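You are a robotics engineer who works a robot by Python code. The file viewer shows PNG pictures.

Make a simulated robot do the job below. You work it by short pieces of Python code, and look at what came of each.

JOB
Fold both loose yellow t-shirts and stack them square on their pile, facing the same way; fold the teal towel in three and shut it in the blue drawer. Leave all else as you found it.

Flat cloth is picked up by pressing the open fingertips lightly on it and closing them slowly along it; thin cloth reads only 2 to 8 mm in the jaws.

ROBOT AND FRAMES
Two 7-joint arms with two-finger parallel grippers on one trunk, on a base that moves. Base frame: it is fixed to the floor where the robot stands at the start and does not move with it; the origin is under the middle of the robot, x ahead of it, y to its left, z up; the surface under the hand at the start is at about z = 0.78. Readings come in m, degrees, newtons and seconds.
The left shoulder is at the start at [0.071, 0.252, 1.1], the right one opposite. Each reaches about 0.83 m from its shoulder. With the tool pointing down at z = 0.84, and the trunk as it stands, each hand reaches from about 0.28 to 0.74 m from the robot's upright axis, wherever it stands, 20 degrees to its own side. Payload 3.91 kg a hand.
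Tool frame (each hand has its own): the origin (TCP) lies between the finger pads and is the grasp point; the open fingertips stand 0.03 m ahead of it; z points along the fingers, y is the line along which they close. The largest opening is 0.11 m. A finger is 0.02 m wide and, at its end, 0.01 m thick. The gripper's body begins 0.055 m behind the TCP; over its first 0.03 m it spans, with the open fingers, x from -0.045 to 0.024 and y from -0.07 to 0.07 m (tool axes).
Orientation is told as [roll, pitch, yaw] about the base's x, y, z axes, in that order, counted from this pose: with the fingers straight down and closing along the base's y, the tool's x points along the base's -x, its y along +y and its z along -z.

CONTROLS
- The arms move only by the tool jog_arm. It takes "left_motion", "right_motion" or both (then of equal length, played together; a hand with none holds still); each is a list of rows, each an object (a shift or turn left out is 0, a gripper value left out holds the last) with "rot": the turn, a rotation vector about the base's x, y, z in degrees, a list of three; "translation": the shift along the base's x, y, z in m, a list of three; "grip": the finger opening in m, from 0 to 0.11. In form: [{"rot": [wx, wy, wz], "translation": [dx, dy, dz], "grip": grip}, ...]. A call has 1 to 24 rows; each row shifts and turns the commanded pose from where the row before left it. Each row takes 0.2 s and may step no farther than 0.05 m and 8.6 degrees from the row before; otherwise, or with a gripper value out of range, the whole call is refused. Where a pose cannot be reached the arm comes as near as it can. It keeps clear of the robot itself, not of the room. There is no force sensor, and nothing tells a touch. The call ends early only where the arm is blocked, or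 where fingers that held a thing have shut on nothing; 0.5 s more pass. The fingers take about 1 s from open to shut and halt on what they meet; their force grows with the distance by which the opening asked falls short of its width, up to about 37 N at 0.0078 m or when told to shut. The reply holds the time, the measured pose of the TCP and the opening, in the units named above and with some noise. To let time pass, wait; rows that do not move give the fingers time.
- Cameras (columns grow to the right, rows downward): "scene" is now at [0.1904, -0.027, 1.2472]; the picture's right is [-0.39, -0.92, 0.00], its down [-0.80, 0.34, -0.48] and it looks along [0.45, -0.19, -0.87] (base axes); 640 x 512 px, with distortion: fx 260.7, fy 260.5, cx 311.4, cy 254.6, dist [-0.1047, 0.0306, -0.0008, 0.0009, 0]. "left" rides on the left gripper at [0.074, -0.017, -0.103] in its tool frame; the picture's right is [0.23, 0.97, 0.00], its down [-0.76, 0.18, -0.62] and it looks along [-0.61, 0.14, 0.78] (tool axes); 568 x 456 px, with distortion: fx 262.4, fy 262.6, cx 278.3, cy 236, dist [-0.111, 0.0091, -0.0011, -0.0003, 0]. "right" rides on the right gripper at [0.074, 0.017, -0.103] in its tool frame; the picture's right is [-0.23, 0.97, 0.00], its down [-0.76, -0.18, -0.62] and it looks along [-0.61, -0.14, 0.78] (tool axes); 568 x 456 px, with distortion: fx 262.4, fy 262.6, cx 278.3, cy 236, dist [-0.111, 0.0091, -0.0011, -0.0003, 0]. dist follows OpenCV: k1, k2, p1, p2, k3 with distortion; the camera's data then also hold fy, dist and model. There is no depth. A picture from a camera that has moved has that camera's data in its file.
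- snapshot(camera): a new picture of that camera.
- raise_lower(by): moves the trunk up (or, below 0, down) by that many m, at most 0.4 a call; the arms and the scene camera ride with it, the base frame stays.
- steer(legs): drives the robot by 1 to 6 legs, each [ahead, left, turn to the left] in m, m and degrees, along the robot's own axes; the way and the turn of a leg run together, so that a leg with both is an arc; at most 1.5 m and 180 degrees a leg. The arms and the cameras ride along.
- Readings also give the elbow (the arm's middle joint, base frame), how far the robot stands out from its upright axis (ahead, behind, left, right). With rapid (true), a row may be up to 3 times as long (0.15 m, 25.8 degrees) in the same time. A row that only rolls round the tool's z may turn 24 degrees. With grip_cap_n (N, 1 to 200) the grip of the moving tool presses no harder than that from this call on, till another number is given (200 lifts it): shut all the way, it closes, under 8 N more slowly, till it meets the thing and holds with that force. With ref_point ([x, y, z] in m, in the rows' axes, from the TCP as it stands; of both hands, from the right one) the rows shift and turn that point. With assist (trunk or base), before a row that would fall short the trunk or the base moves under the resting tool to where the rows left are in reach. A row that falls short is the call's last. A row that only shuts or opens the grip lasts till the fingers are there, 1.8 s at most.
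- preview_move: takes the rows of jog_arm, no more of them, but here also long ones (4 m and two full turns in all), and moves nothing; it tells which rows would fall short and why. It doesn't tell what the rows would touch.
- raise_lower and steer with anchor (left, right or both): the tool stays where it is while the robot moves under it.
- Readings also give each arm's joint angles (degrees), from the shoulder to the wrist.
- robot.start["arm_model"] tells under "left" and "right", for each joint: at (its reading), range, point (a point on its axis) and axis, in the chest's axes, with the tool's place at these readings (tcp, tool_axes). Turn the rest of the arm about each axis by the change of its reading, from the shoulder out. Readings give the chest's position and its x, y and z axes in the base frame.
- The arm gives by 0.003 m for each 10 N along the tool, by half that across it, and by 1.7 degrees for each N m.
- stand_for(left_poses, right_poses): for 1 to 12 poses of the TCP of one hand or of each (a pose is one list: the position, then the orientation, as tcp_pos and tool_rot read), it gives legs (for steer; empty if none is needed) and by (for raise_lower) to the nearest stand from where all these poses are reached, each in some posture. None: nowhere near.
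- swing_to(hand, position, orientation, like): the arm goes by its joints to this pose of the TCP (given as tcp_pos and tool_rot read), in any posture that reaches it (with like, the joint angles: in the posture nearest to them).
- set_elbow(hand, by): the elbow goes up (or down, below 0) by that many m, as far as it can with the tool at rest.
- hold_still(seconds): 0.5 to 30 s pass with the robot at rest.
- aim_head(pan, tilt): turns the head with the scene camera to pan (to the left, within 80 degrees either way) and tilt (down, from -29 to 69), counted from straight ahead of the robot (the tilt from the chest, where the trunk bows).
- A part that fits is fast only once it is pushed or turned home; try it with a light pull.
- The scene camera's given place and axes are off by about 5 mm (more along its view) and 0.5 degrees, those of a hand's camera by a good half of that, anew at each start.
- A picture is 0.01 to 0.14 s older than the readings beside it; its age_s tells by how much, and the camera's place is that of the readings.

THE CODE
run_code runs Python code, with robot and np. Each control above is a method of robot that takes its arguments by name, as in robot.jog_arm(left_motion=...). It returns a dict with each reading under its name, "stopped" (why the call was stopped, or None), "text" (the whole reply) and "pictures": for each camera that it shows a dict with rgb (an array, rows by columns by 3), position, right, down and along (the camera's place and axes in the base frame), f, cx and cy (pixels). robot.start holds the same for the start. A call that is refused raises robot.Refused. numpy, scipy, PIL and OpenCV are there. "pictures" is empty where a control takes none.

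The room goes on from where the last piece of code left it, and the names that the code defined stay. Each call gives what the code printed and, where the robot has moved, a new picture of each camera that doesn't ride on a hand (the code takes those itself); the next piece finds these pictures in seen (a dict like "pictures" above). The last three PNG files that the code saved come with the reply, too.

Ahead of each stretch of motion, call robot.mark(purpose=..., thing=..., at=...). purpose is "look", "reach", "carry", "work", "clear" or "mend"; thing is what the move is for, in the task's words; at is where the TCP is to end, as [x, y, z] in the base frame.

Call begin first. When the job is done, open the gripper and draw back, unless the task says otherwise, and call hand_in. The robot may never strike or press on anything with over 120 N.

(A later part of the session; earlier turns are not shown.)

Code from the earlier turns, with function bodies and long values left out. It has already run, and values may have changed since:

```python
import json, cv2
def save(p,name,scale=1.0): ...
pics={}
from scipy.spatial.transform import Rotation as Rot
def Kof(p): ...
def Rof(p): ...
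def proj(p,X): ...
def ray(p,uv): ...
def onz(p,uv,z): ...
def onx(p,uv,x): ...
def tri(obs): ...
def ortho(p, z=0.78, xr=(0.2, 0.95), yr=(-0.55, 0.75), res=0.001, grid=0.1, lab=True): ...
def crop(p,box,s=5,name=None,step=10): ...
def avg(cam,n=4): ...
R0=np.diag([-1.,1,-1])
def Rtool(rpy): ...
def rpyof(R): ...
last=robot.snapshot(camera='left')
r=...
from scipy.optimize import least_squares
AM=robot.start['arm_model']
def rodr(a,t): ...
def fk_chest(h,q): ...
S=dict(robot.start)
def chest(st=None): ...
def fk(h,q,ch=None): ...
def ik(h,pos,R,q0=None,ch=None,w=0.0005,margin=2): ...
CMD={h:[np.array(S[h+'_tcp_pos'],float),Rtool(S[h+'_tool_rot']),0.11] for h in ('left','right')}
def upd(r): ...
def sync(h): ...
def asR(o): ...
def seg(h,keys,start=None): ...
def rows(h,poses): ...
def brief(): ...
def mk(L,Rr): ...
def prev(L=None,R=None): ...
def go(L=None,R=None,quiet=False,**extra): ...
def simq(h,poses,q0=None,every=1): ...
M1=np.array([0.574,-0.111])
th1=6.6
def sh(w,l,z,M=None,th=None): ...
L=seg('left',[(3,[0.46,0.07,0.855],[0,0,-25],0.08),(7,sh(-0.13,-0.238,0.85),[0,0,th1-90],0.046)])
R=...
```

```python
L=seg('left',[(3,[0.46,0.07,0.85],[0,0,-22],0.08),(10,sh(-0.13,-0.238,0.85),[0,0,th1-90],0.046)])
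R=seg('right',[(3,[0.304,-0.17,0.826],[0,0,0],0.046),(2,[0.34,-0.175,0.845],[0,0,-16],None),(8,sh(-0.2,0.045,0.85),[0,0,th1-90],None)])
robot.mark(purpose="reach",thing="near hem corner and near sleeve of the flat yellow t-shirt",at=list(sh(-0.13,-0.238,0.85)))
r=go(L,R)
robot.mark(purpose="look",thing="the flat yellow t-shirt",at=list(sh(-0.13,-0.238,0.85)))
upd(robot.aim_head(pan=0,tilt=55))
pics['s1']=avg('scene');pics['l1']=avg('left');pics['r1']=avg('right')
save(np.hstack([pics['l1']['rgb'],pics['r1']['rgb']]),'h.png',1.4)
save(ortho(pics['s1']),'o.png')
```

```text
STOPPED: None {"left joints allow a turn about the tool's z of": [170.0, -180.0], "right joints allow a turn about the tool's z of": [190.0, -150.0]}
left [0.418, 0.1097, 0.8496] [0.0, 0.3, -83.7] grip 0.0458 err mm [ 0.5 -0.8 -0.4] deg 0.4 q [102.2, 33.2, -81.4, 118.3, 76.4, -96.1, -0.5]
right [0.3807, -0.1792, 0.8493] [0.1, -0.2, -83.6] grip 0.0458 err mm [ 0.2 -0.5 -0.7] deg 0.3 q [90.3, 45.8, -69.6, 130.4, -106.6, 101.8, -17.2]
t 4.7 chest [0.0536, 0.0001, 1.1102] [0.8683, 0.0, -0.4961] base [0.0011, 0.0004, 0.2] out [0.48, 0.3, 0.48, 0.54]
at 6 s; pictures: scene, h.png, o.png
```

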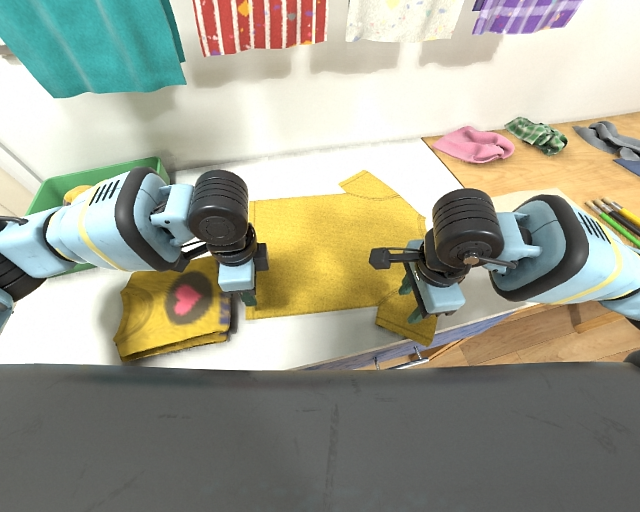

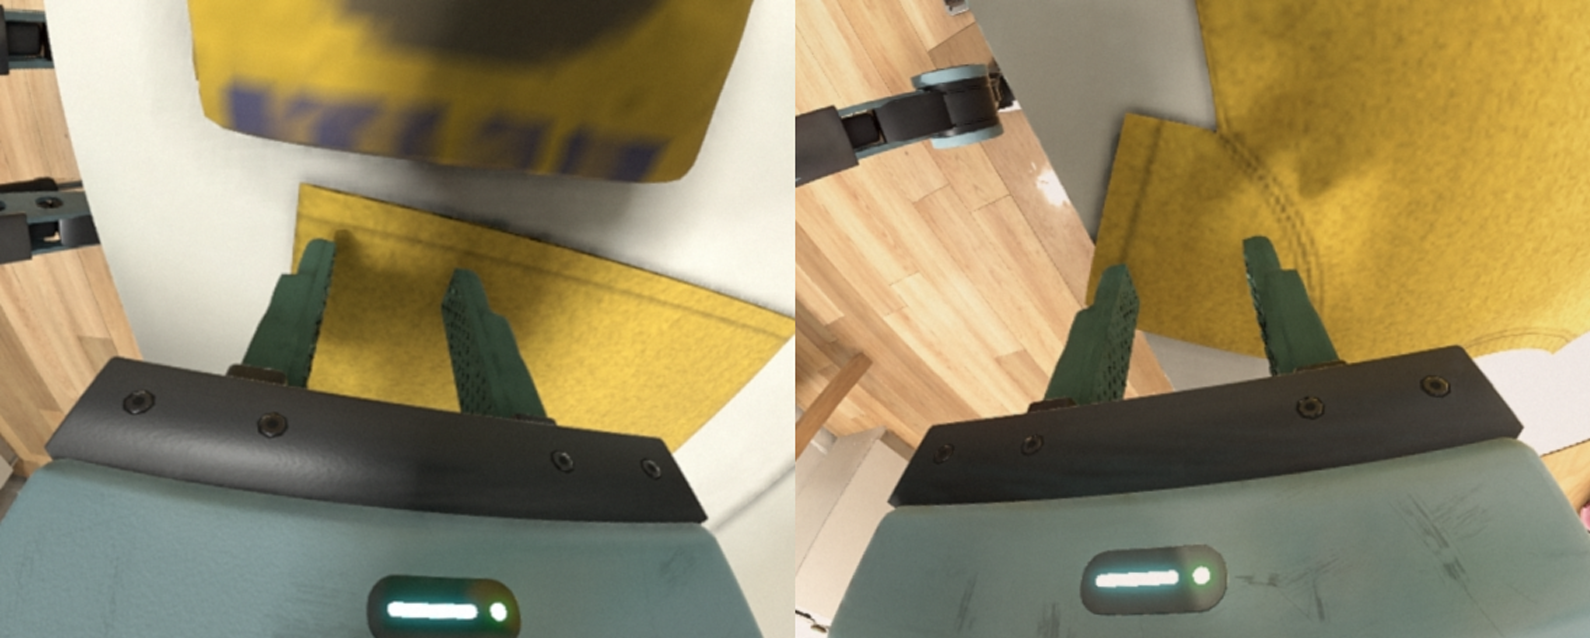

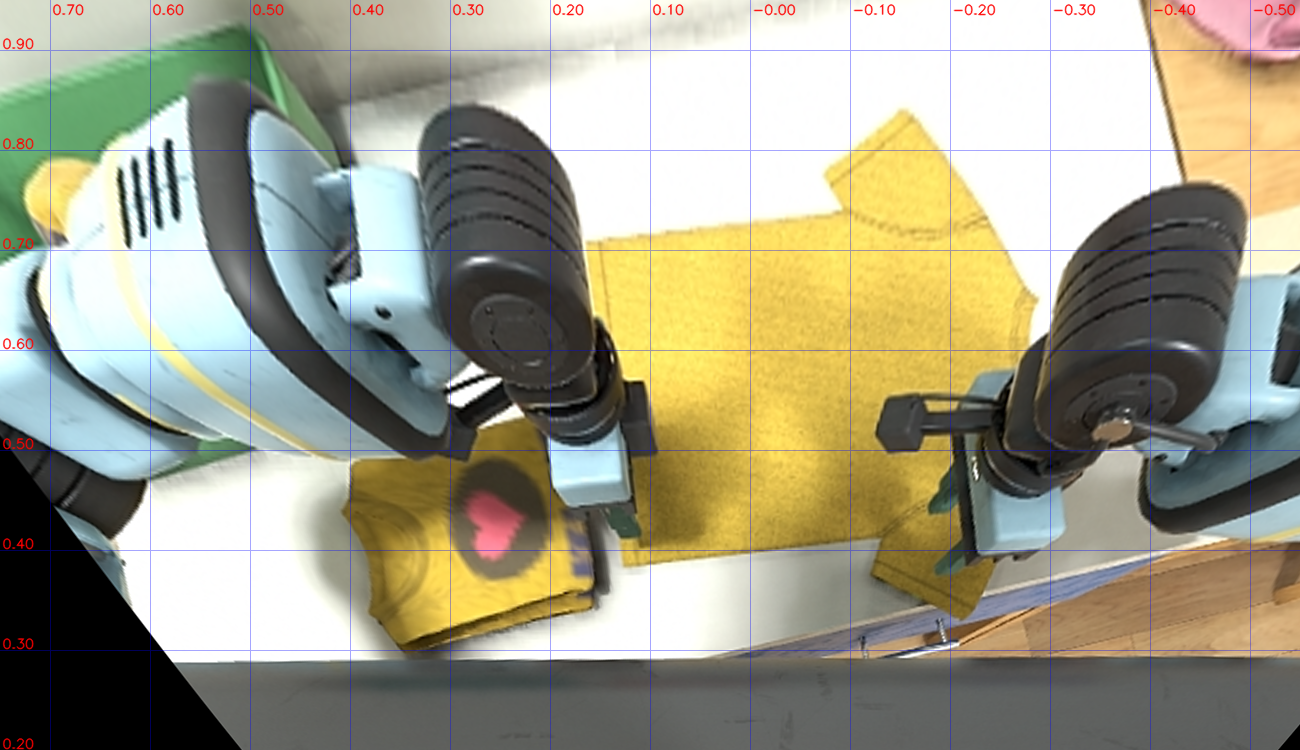

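```python
def upd(r):
    for k,v in r.items():
        if k not in ('pictures',): S[k]=v
def go(L=None,R=None,quiet=False,**extra):
    r=robot.jog_arm(**mk(L,R),**extra); upd(r)
    for h,P in (('left',L),('right',R)):
        if P: CMD[h]=[P[-1][0].copy(),P[-1][1].copy(),P[-1][2]]
    other={k:v for k,v in r.items() if k not in robot.start and 'allow a turn' not in k}
    if r['stopped'] or other: print('STOPPED:',r['stopped'],other)
    if not quiet: brief()
    return r
X,e=tri([(pics['l0'],(466.5,21.5)),(pics['l1'],(214.5,130.3))]);print(X,e)
def sweep(pa,pb,xr,yr,zs,res=0.0005,sh=12):
    for z in zs:
        A=ortho(pa,z,xr,yr,res,grid=0).astype(np.float32)[...,1];B=ortho(pb,z,xr,yr,res,grid=0).astype(np.float32)[...,1]
        A=cv2.GaussianBlur(A,(0,0),1.2)-cv2.GaussianBlur(A,(0,0),6);B=cv2.GaussianBlur(B,(0,0),1.2)-cv2.GaussianBlur(B,(0,0),6)
        m=cv2.matchTemplate(A,B[sh:-sh,sh:-sh],cv2.TM_CCOEFF_NORMED);_,mx,_,loc=cv2.minMaxLoc(m)
        print('z %.3f ncc %.2f shift mm (x,y)'%(z,mx),-(loc[1]-sh)*res*1000,-(loc[0]-sh)*res*1000)
sweep(pics['l0'],pics['l1'],(0.445,0.48),(0.02,0.10),np.arange(0.774,0.795,0.003))
a=ortho(pics['l1'],0.783,(0.3,0.6),(-0.0,0.3),0.0005,0.02);b=ortho(pics['r1'],0.783,(0.3,0.6),(-0.32,-0.02),0.0005,0.02)
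save(np.hstack([a,b]),'o.png',1.3)
crop(pics['s1'],(340,270,460,370),7,'c1.png')
```

```text
[0.37152941 0.12291508 0.78649958] [array([-0.5,  1.2]), array([-0.8, -0.1])]
z 0.774 ncc 0.14 shift mm (x,y) -1.5 -3.0
z 0.777 ncc 0.13 shift mm (x,y) -1.5 -5.0
z 0.780 ncc 0.32 shift mm (x,y) -0.5 6.0
z 0.783 ncc 0.34 shift mm (x,y) -0.5 4.500000000000001
z 0.786 ncc 0.33 shift mm (x,y) 0.0 2.0
z 0.789 ncc 0.32 shift mm (x,y) 0.0 -1.0
z 0.792 ncc 0.33 shift mm (x,y) 0.0 -3.5
z 0.795 ncc 0.34 shift mm (x,y) 0.0 -5.5
at 6 s; pictures: o.png, c1.png
```

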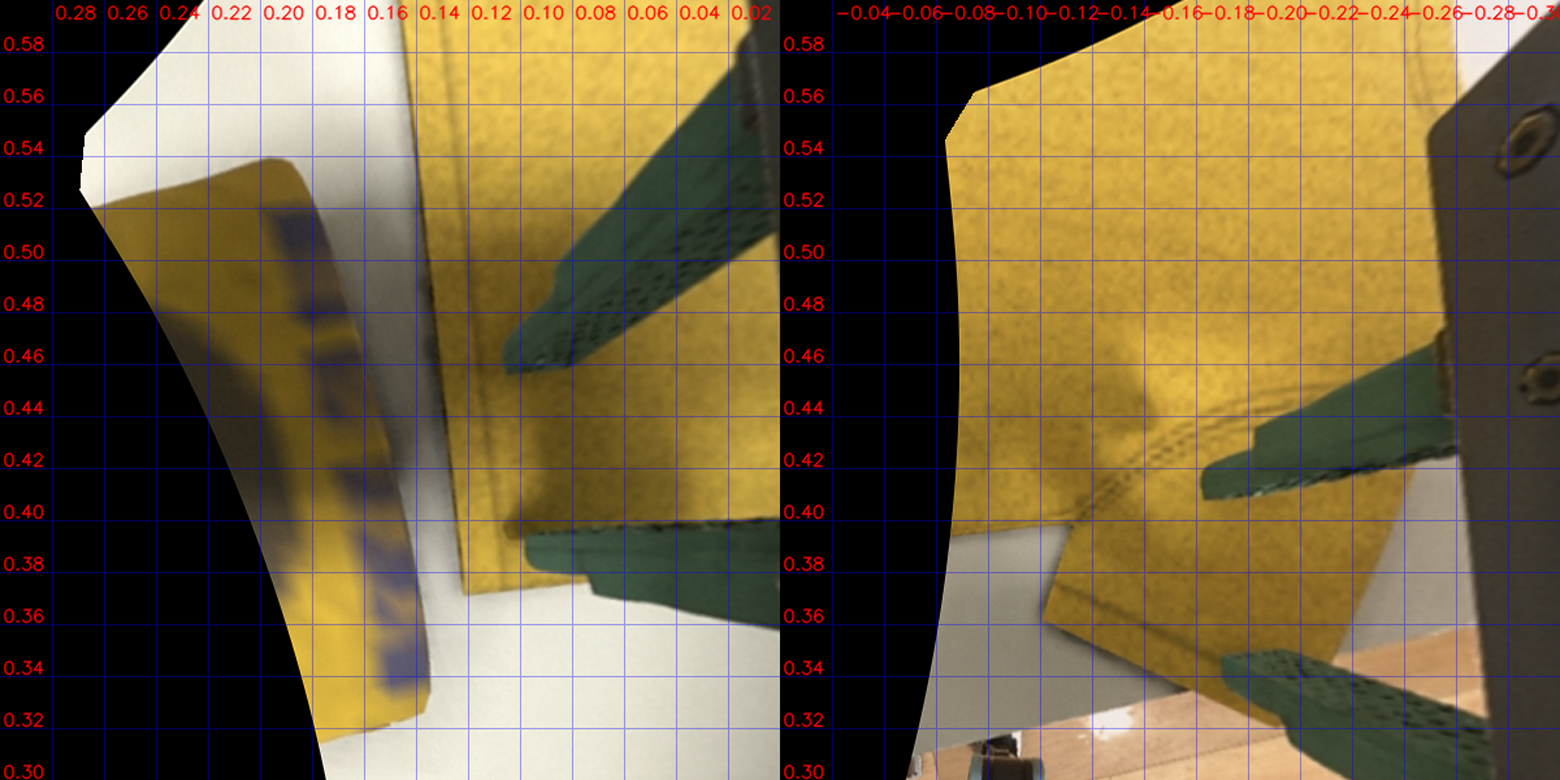

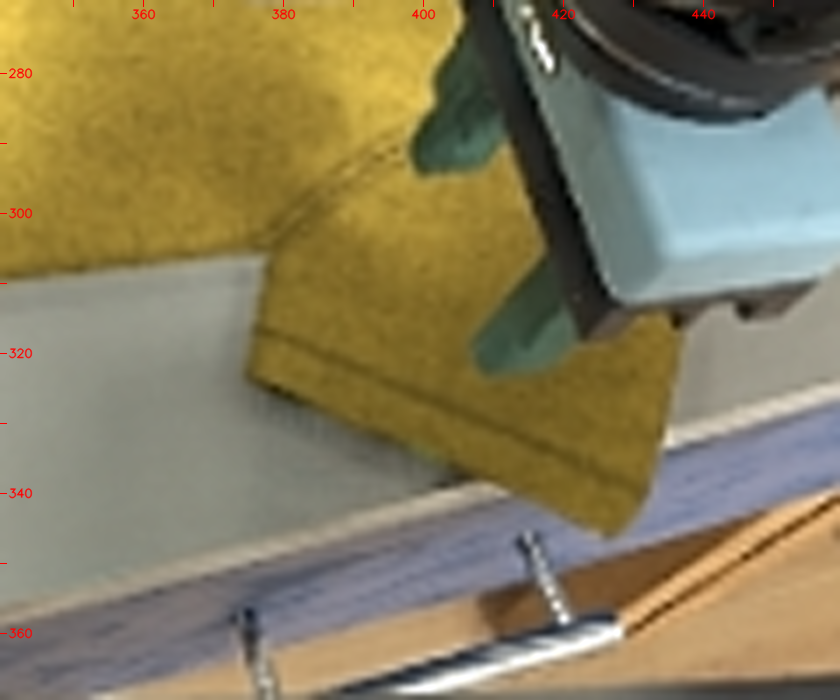

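```python
obs={
'hemN':{'a':(330.7,379.3),'s0':(197.5,321),'s1':(246,320),'l0':(466.5,21.5),'l1':(214.5,130.3)},
'pitN':{'a':(476.5,452.5),'s0':(318.5,261.5),'s1':(377.5,305),'r1':(302,95)},
'cufNi':{'a':(465.5,472),'s0':(320,277.5),'s1':(374.7,323),'r1':(237,80.5)},
'cufFo':{'a':(518,290),'s0':(266.5,135.5),'s1':(366,170.5)},
'cufFi':{'a':(481,292),'s0':(243,157),'s1':(338.5,183.5)},
'pitF':{'a':(486,305),'s0':(253,163.5),'s1':(348,193)},
'colF':{'a':(586,382),'s0':(336,164),'s1':(425.5,217.5)},
'colN':{'a':(607,443),'s0':(360.5,191)},
}
tiles=[]
for k,o in obs.items():
    row=[]
    for c,uv in o.items():
        im=cv2.getRectSubPix(np.ascontiguousarray(pics[c]['rgb']).astype(np.uint8),(17,17),uv)
        im=cv2.resize(im,None,fx=8,fy=8,interpolation=cv2.INTER_CUBIC);cv2.circle(im,(68,68),2,(255,0,0),-1);cv2.putText(im,k+' '+c,(2,12),0,0.4,(0,0,255),1)
        row.append(im)
    while len(row)<5: row.append(np.zeros_like(row[0]))
    tiles.append(np.vstack(row))
save(np.hstack(tiles),'t.png')
# fingertips drawn into the hand and scene pictures
def tips(h,st=None):
    st=st or S
    p=np.array(st[h+'_tcp_pos']);R=Rtool(st[h+'_tool_rot']);w=st[h+'_grip_width']/2
    return np.array([p+R@np.array([x,s*y,0.03]) for s in (1,-1) for x in (0.01,-0.01) for y in (w,w+0.01)])
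def draw(p,X,s=3,box=None,col=(255,0,0)):
    im=cv2.resize(np.asarray(p['rgb']).astype(np.uint8),None,fx=s,fy=s,interpolation=cv2.INTER_CUBIC)
    for u,v in proj(p,X): cv2.circle(im,(int((u+.5)*s),int((v+.5)*s)),2,col,-1)
    if box: im=im[int(box[1]*s):int(box[3]*s),int(box[0]*s):int(box[2]*s)]
    return im
save(np.hstack([draw(pics['l1'],tips('left'),4,(180,140,380,260)),draw(pics['r1'],tips('right'),4,(180,140,380,260))]),'t2.png')
save(np.hstack([draw(pics['s1'],tips('left'),8,(210,260,290,340)),draw(pics['s1'],tips('right'),8,(370,260,450,340))]),'t3.png')
```

```text
at 6 s; pictures: t.png, t2.png, t3.png
```

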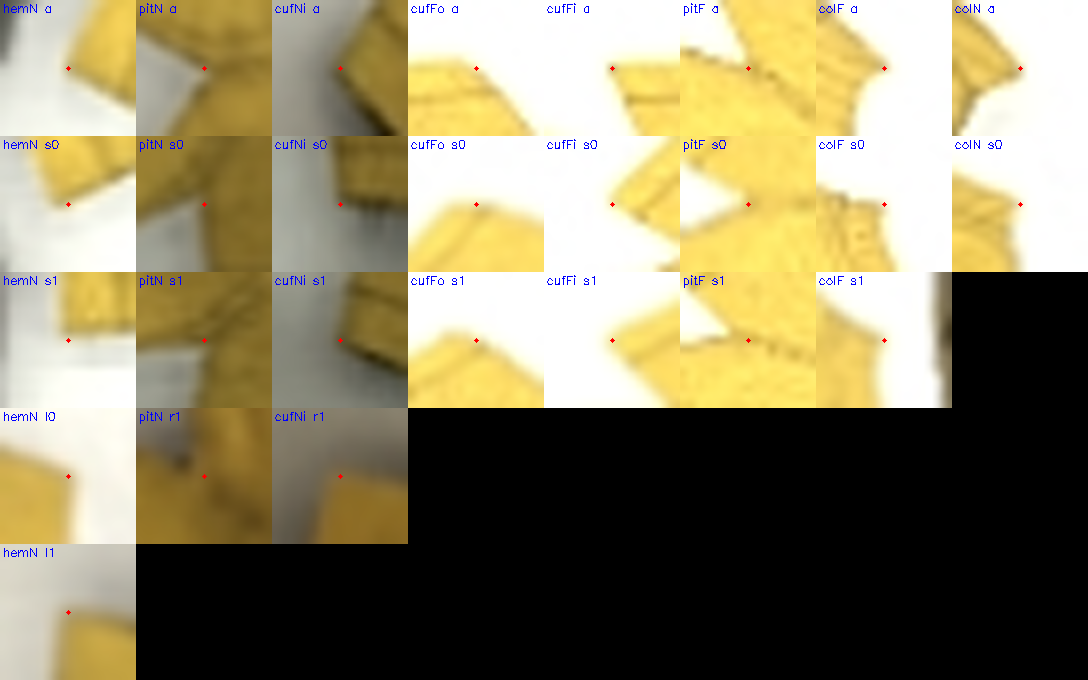

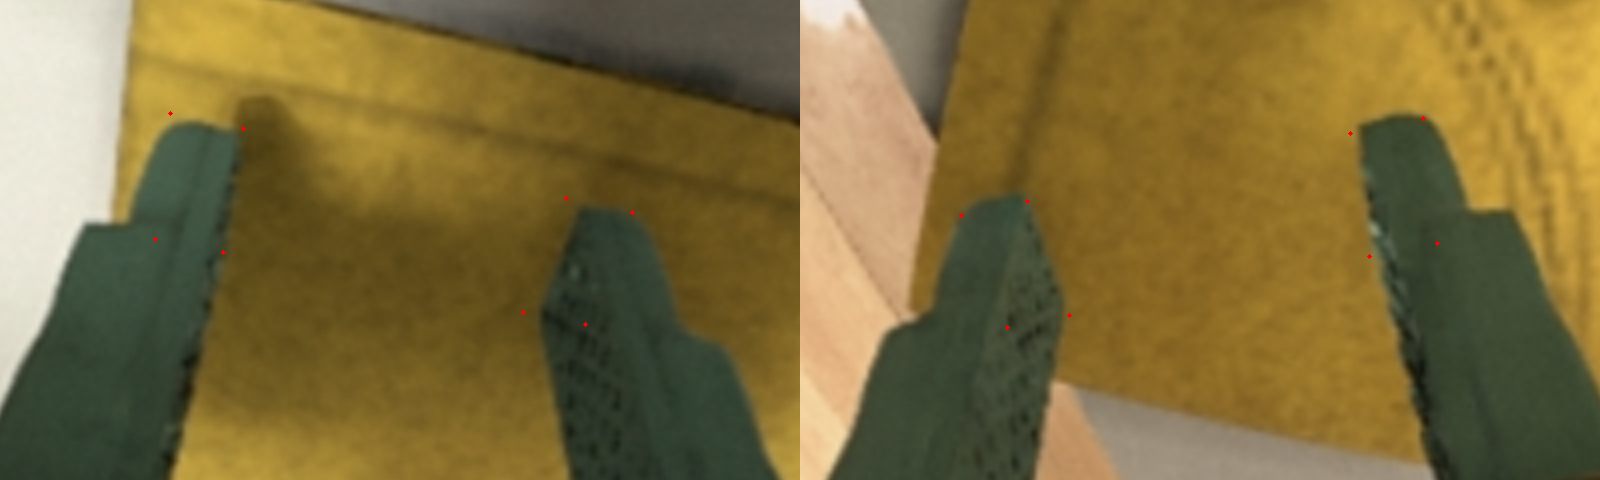

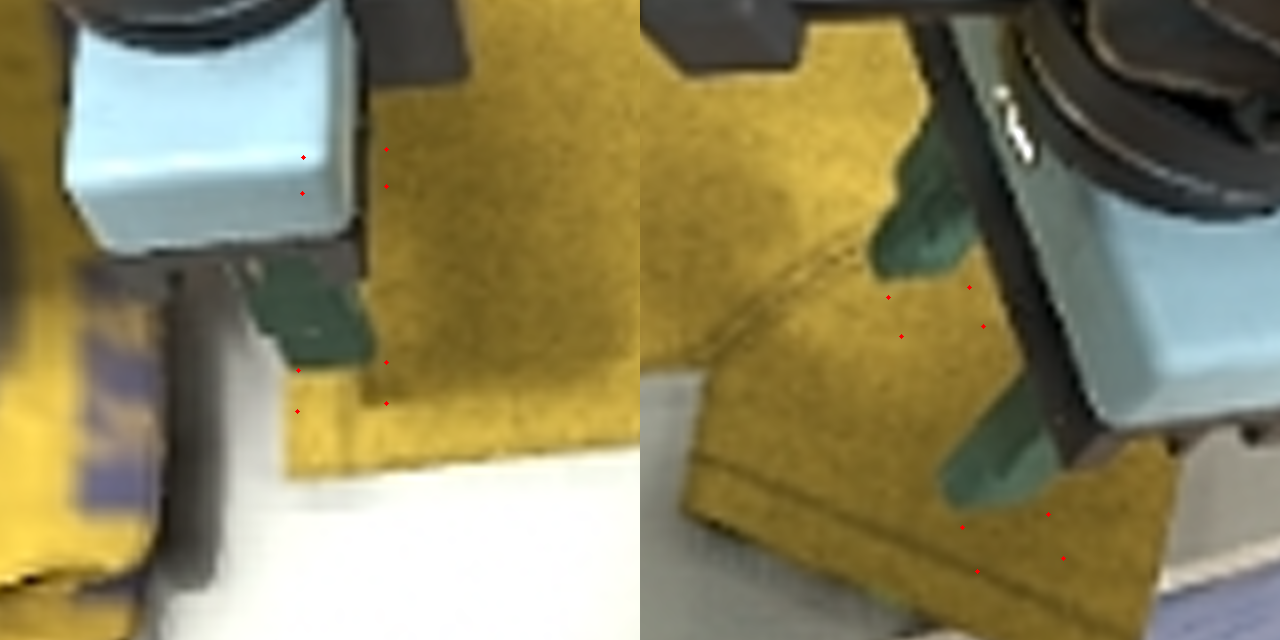

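```python
obs={
'hemN':{'a':(330.7,379.3),'s0':(196,321.5),'s1':(245.2,319.3),'l0':(467,21.3),'l1':(214,130.3)},
'pitN':{'a':(476.8,452.5),'s0':(318.5,261.5),'s1':(377.5,305.5),'r1':(301,94.5)},
'cufNi':{'a':(465.5,472),'s0':(319.7,277.5),'s1':(374.5,323),'r1':(236,80.3)},
'cufFi':{'a':(481,291.8),'s0':(243,157),'s1':(338,183)},
'pitF':{'a':(486,305),'s0':(253,163.3),'s1':(346,192.3)},
'colF':{'a':(586,382),'s0':(336,164),'s1':(425.5,217.5)},
'colN':{'a':(607,443),'s0':(360.5,191)},
}
tl=tips('left');tr=tips('right')
fix=[('s1',tl[5],(245.9,306.0),1.0),('s1',tl[7],(256.5,305.2),1.0),('s1',tr[5],(408.9,323.5),1.5),('s1',tr[0],(399.5,294.5),1.5),
     ('l1',tl[4],(238.8,172.3),1.0),('l1',tl[0],(324.3,191),1.0),('r1',tr[4],(235.3,188),1.0),('r1',tr[0],(319.3,171),1.0),('l1',tl[2],(314.5,218),1.5),('r1',tr[6],(246,217.5),1.5)]
def corr(p,c):
    q=dict(p);Rm=Rof(p)
    q['position']=np.asarray(p['position'])+c[:3]@Rm
    R2=Rot.from_rotvec(c[3:]).as_matrix()@Rm
    q['right'],q['down'],q['along']=R2
    return q
names=list(obs)
def camof(c): return {'a':0,'s':0,'l':1,'r':2}[c[0]]
def res(x):
    C=x[:18].reshape(3,6);z=x[18];P=x[19:].reshape(-1,2);o=[]
    Q={c:corr(pics[c],C[camof(c)]) for c in ('a','s0','s1','l0','l1','r1')}
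    for k,xy in zip(names,P):
        for c,uv in obs[k].items(): o+=list((proj(Q[c],[*xy,z])[0]-uv)/(0.6 if camof(c)==0 else 3))
    for c,X,uv,s in fix: o+=list((proj(Q[c],X)[0]-uv)/(s*1.5))
    o+=list(C[0,:3]/np.array([.005,.005,.008]))+list(C[0,3:]/np.radians(.5))
    for i in (1,2): o+=list(C[i,:3]/.003)+list(C[i,3:]/np.radians(.3))
    return np.array(o)
x0=np.r_[np.zeros(18),0.785,np.ravel([onz(pics['a'],obs[k]['a'],0.785)[0,:2] for k in names])]
s=least_squares(res,x0,x_scale=0.01)
CAL=s.x[:18].reshape(3,6)
print(np.c_[CAL[:,:3]*1000,np.degrees(CAL[:,3:])].round(2),'z',s.x[18]);print(dict(zip(names,s.x[19:].reshape(-1,2).round(4).tolist())));print(s.fun.round(1))
CALS={'scene':CAL[0],'left':CAL[1],'right':CAL[2]}
def snap(cam,n=3):
    return corr(avg(cam,n),CALS[cam])
for c in ('a','s0','s1','l0','l1','r0','r1'): pics[c+'c']=corr(pics[c],CAL[camof(c)])
save(ortho(pics['s1c'],s.x[18],(0.25,0.9),(-0.4,0.5),0.0007,0.05),'o.png')
```

```text
[[ 2.280e+00  7.520e+00 -1.061e+01  1.000e-01 -1.900e-01 -4.100e-01]
 [-4.600e-01 -1.030e+00  2.650e+00 -5.000e-02  5.000e-02 -1.000e-01]
 [-2.600e-01  3.200e-01  2.880e+00  3.000e-02 -1.000e-02  4.000e-02]] z 0.7839928945845083
{'hemN': [0.3717, 0.1236], 'pitN': [0.3975, -0.1339], 'cufNi': [0.3621, -0.1231], 'cufFi': [0.7626, -0.0801], 'pitF': [0.7255, -0.0979], 'colF': [0.6339, -0.2935], 'colN': [0.5298, -0.3064]}
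[ 0.5 -0.   0.   0.3  0.5  0.   0.5  0.1  0.2 -0.7  0.3  0.6 -1.5 -1.1
  0.3  0.8 -0.2 -0.2 -0.5 -0.6  0.6 -0.1  0.3  0.5  0.1  0.4  0.1  0.1
 -0.6 -0.7  0.2  0.7  0.4 -0.1  0.   0.  -0.5  0.2 -0.  -0.5  0.3  0.5
  0.4  0.1 -0.3  0.6 -0.3 -0.9  0.2 -0.2  0.4 -0.4 -0.5  0.1 -0.5  0.5
  1.3  0.3 -1.  -0.5  0.5  0.1 -0.6 -0.1 -1.2  0.5  0.3 -0.1  0.5  1.5
 -1.3  0.2 -0.4 -0.8 -0.2 -0.3  0.9 -0.2  0.2 -0.3 -0.1  0.1  1.   0.1
 -0.   0.1]
at 6 s; pictures: o.png
```

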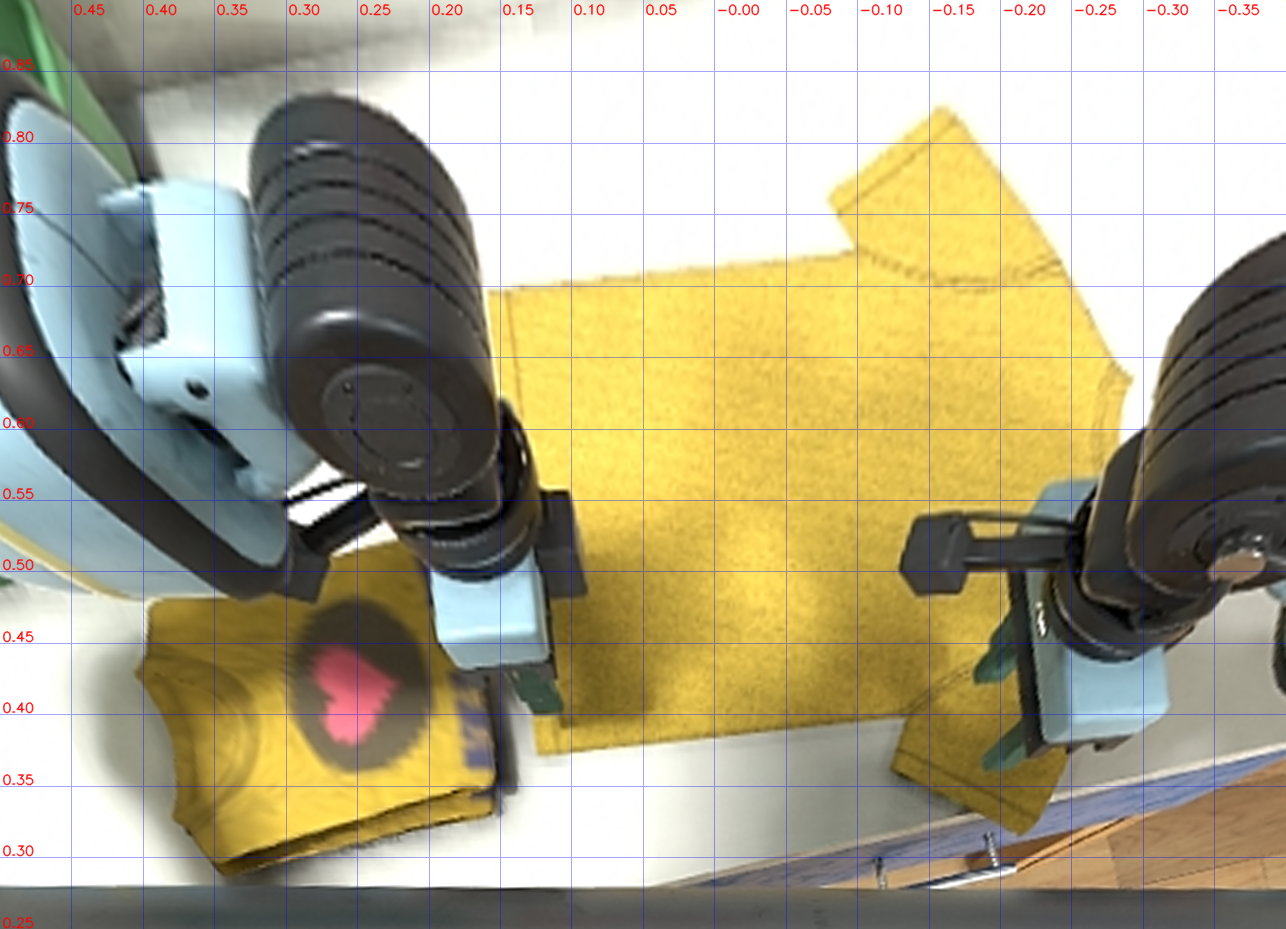

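```python
M1=np.array([0.5615,-0.1159]);th1=6.26
O=[0,0,th1-90]
pl=sh(-0.132,-0.242,0.8125);pr=sh(-0.196,0.045,0.8125)
up=lambda p,d:np.array(p,float)+[0,0,d]
robot.mark(purpose="reach",thing="near hem corner and near sleeve of the flat yellow t-shirt",at=list(pl))
L=seg('left',[(2,up(pl,0.01),O,None),(3,pl,O,None)])
R=seg('right',[(2,up(pr,0.01),O,None),(3,pr,O,None)])
r=go(L,R)
def hands(name='h.png',box=(120,60,440,300),s=2.5):
    pics['l']=snap('left');pics['r']=snap('right')
    x0,y0,x1,y1=box
    save(np.hstack([pics[c]['rgb'][y0:y1,x0:x1] for c in 'lr']),name,s)
hands()
```

```text
left [0.4048, 0.1096, 0.8154] [0.2, 0.3, -83.5] grip 0.0458 err mm [ 0.9 -0.7  2.9] deg 0.4 q [98.4, 33.6, -84.0, 119.4, 71.4, -93.7, 0.8]
right [0.3716, -0.1822, 0.8122] [0.1, -0.1, -83.9] grip 0.0458 err mm [ 0.  -0.2 -0.3] deg 0.2 q [85.9, 46.9, -72.4, 130.4, -112.6, 98.3, -17.8]
t 7.3 chest [0.0531, -0.0001, 1.1104] [0.8686, 0.0001, -0.4955] base [0.0011, 0.0004, 0.2] out [0.46, 0.3, 0.48, 0.55]
at 7 s; pictures: scene, h.png
```

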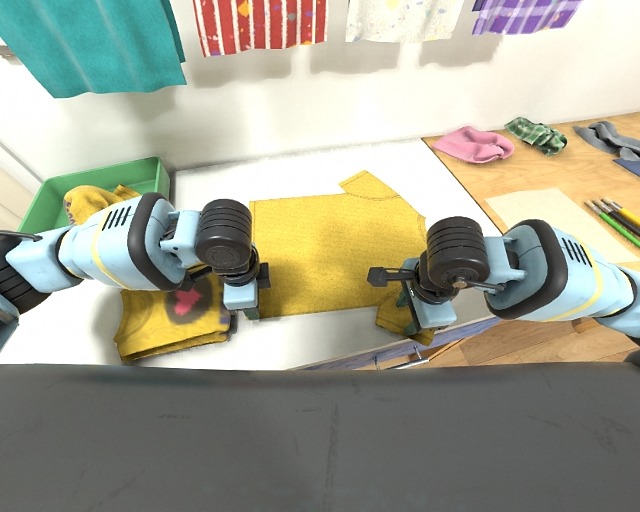

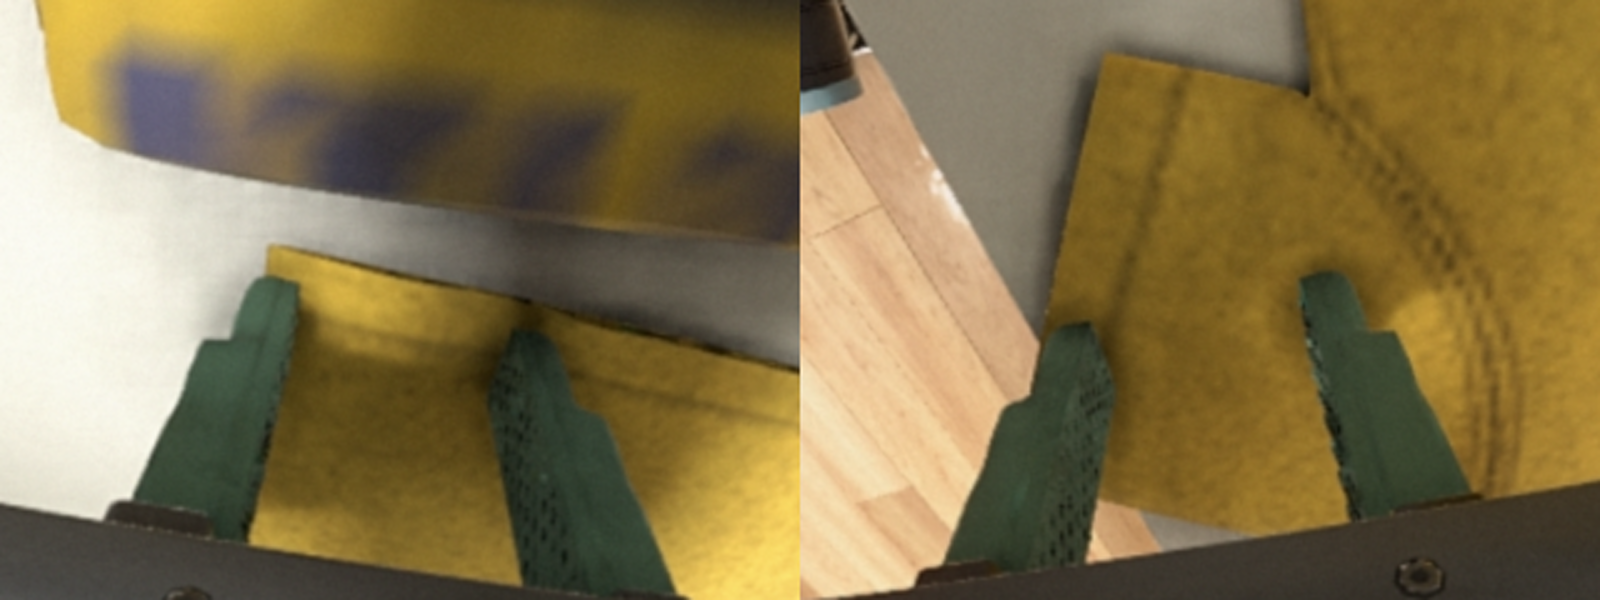

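```python
r=go(None,seg('right',[(2,up(pr,-0.0035),O,None)]))
```

```text
left [0.4048, 0.1096, 0.8155] [0.3, 0.3, -83.5] grip 0.0458 err mm [ 0.9 -0.7  3. ] deg 0.5 q [98.4, 33.6, -84.0, 119.4, 71.4, -93.7, 0.8]
right [0.3716, -0.1821, 0.8114] [0.0, -0.1, -83.9] grip 0.0458 err mm [ 0.  -0.1  2.4] deg 0.2 q [85.8, 46.9, -72.5, 130.1, -112.6, 98.1, -18.0]
t 8.0 chest [0.0528, 0.0, 1.1104] [0.8687, -0.0001, -0.4953] base [0.0011, 0.0004, 0.2] out [0.46, 0.3, 0.48, 0.55]
at 8 s; pictures: scene
```

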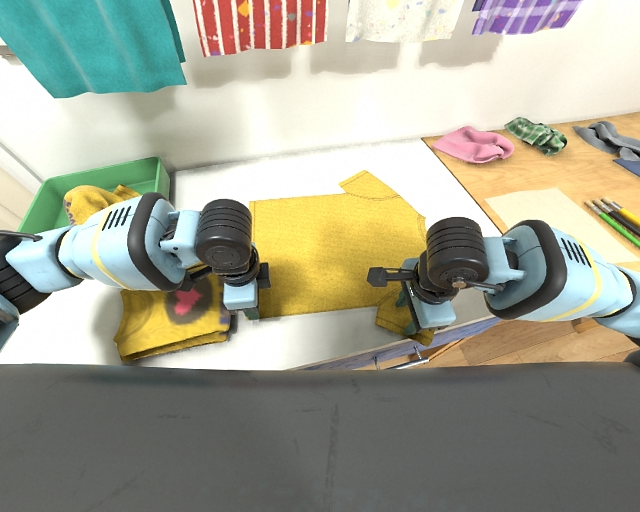

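```python
robot.mark(purpose="work",thing="fold the near side of the flat yellow t-shirt",at=list(sh(-0.03,-0.242,0.825)))
L=seg('left',[(4,None,None,0.014),(1,None,None,0.0)])
R=seg('right',[(4,None,None,0.014),(1,None,None,0.0)])
r=go(L,R)
hands()
```

```text
left [0.4052, 0.1097, 0.8156] [0.2, -0.1, -84.0] grip 0.0055 err mm [ 1.3 -0.6  3.1] deg 0.3 q [98.3, 33.8, -83.8, 119.4, 71.5, -93.4, 0.0]
right [0.3718, -0.182, 0.8113] [0.1, 0.1, -83.7] grip 0.0048 err mm [0.2 0.  2.3] deg 0.1 q [85.8, 46.9, -72.4, 130.1, -112.6, 98.0, -18.3]
t 14.8 chest [0.053, -0.0002, 1.1103] [0.8686, 0.0, -0.4955] base [0.0011, 0.0004, 0.2] out [0.46, 0.3, 0.48, 0.55]
at 15 s; pictures: scene, h.png
```

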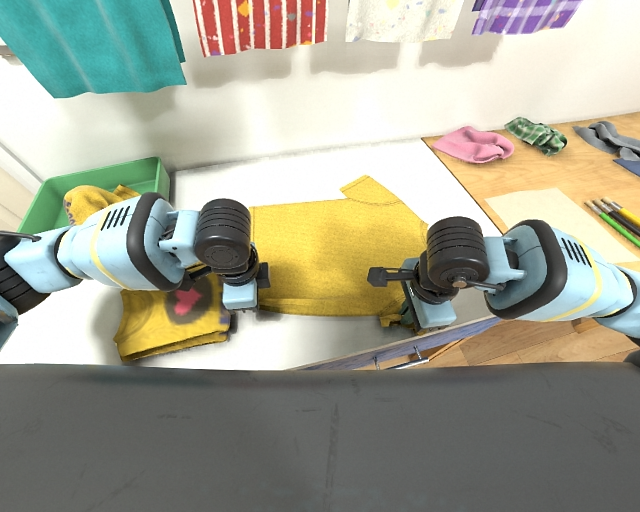

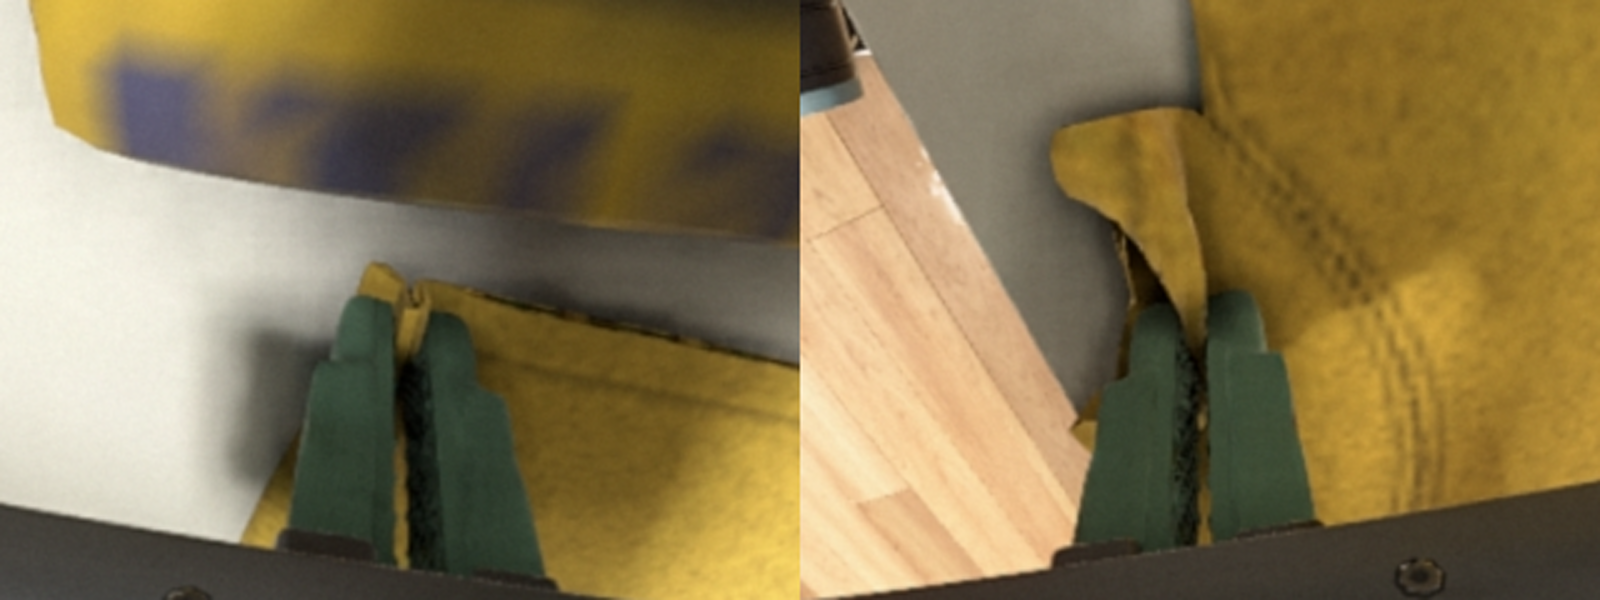

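```python
ZC=0.785
def scene(xr=(0.25,0.9),yr=(-0.45,0.5),z=None,res=0.0007,name='o.png',key='s'):
    pics[key]=snap('scene'); save(ortho(pics[key],z or ZC,xr,yr,res,0.05),name)
scene()
save(np.hstack([pics[c]['rgb'] for c in 'lr']),'h.png',1.4)
```

```text
at 15 s; pictures: o.png, h.png
```

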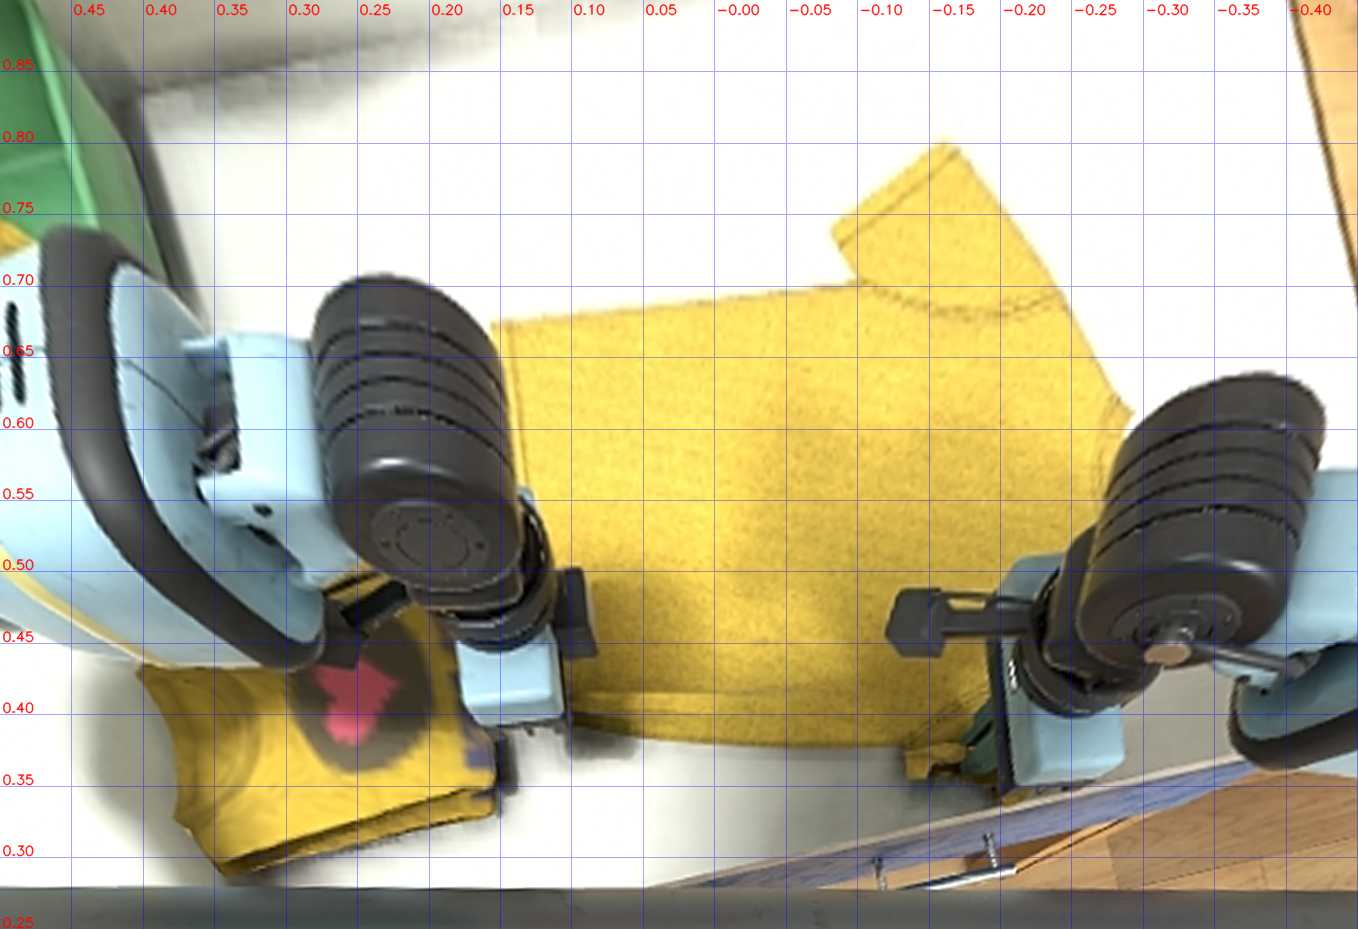

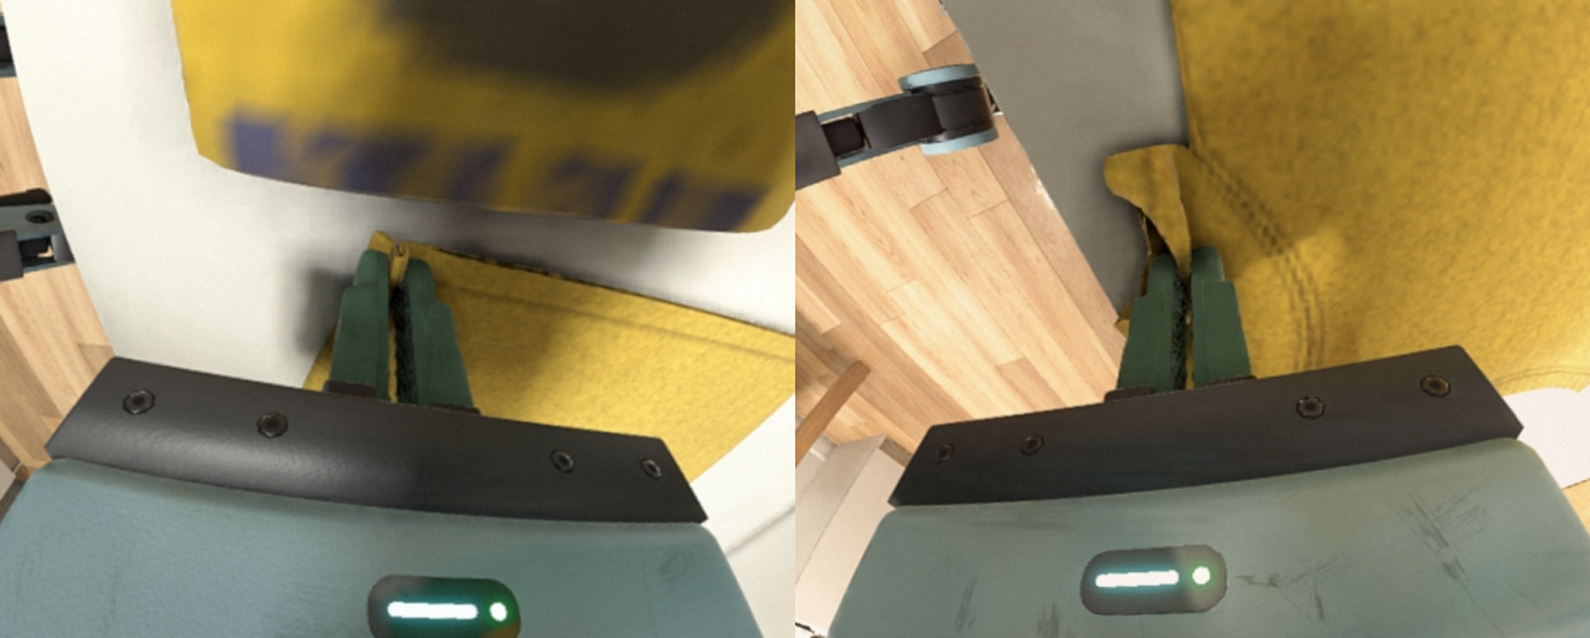

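```python
M1=np.array([0.5391,-0.1183])
ZT={'left':0.7852,'right':0.7812}   # told fingertip height at contact
def ewel(th):
    t=np.radians(th); return np.array([np.cos(t),np.sin(t),0]),np.array([np.sin(t),-np.cos(t),0])
def tiltR(Rb,ang,th):
    # ang>0: fingers point toward -w (back to the robot)
    ew,el=ewel(th); return Rot.from_rotvec(-el*np.radians(ang)).as_matrix()@Rb
def tcp_of(tip,R): return np.array(tip)-0.03*R[:,2]
def arc(h,w0,w1,l,H,h1,a0,a1,n,Rb,g=0.0,M=None,th=None,h0=0.0,l1=None):
    th=th1 if th is None else th; out=[]
    for i in range(1,n+1):
        t=i/n; ph=np.pi*t
        w=w0+(w1-w0)*(1-np.cos(ph))/2
        hh=H*np.sin(ph)+h0*(1-t)+h1*t
        R=tiltR(Rb,a0+(a1-a0)*t,th)
        ll=l if l1 is None else l+(l1-l)*t
        out.append((tcp_of(sh(w,ll,ZT[h]+hh,M,th),R),R,g))
    return out
Rb=Rtool(O)
LA=arc('left',-0.1095,-0.050,-0.242,0.04,0.014,0,35,16,Rb)
RA=arc('right',-0.1735,0.008,0.045,0.082,0.014,0,35,16,Rb)
simq('left',LA,every=5);simq('right',RA,every=5);prev(LA,RA)
```

```text
0 [0.406 0.111 0.824] [ -2.   0. -84.] [ 99.  34. -83. 118.  75. -94.  -1.] 0.0 0.0
5 [0.429 0.113 0.857] [-13.   0. -84.] [102.  32. -78. 108.  89. -99.  -9.] 0.0 0.0
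10 [0.462 0.117 0.855] [-24.   0. -84.] [ 102.   28.  -77.   91.   97. -103.  -19.] 0.0 0.0
15 [0.48  0.119 0.824] [-35.   0. -84.] [  99.   22.  -78.   75.  101. -107.  -29.] 0.0 0.0
0 [ 0.374 -0.182  0.828] [ -2.   0. -84.] [  88.   46.  -71.  129. -108.  100.  -18.] 0.0 0.0
5 [ 0.434 -0.175  0.891] [-13.   0. -84.] [ 98.  38. -66. 110. -91. 111. -25.] 0.0 0.0
10 [ 0.524 -0.165  0.886] [-24.   0. -84.] [106.  25. -75.  76. -86. 113. -43.] 0.0 0.0
15 [ 0.569 -0.16   0.82 ] [-35.   0. -84.] [107.   7. -87.  35. -85. 113. -66.] 0.0 0.0
preview: every row is in reach
at 15 s; pictures: scene
```

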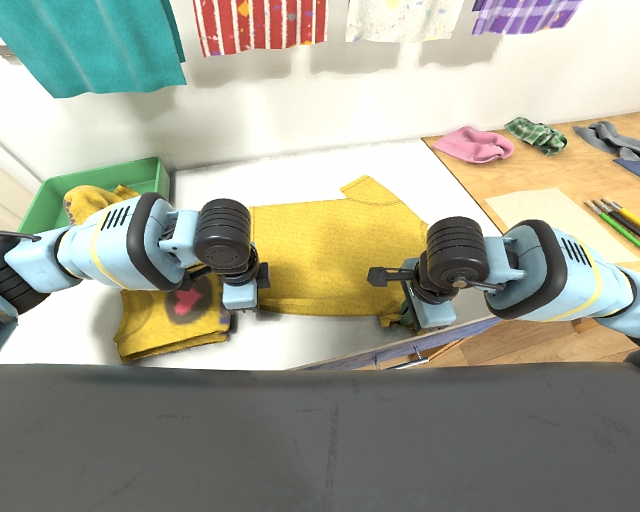

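```python
RA=arc('right',-0.1735,0.008,0.045,0.082,0.014,0,22,16,Rb)
r=go(LA[:11],RA[:11])
def view(xr=(0.25,0.9),yr=(-0.45,0.5),z=None):
    pics['l']=snap('left');pics['r']=snap('right')
    save(np.hstack([pics[c]['rgb'][:340] for c in 'lr']),'h.png',1.4); scene(xr,yr,z)
view()
```

```text
left [0.4626, 0.1166, 0.856] [-23.8, 0.1, -83.9] grip 0.0048 err mm [ 0.6 -0.1  0.5] deg 0.3 q [102.0, 27.6, -76.8, 91.5, 96.8, -103.5, -18.8]
right [0.52, -0.1663, 0.888] [-15.1, 0.0, -83.8] grip 0.0046 err mm [ 0.4 -0.6  0. ] deg 0.1 q [111.6, 30.7, -82.5, 86.6, -85.6, 102.6, -39.4]
t 17.5 chest [0.0534, 0.0001, 1.1093] [0.8677, 0.0, -0.4971] base [0.0011, 0.0004, 0.2] out [0.63, 0.3, 0.45, 0.47]
at 18 s; pictures: scene, h.png, o.png
```

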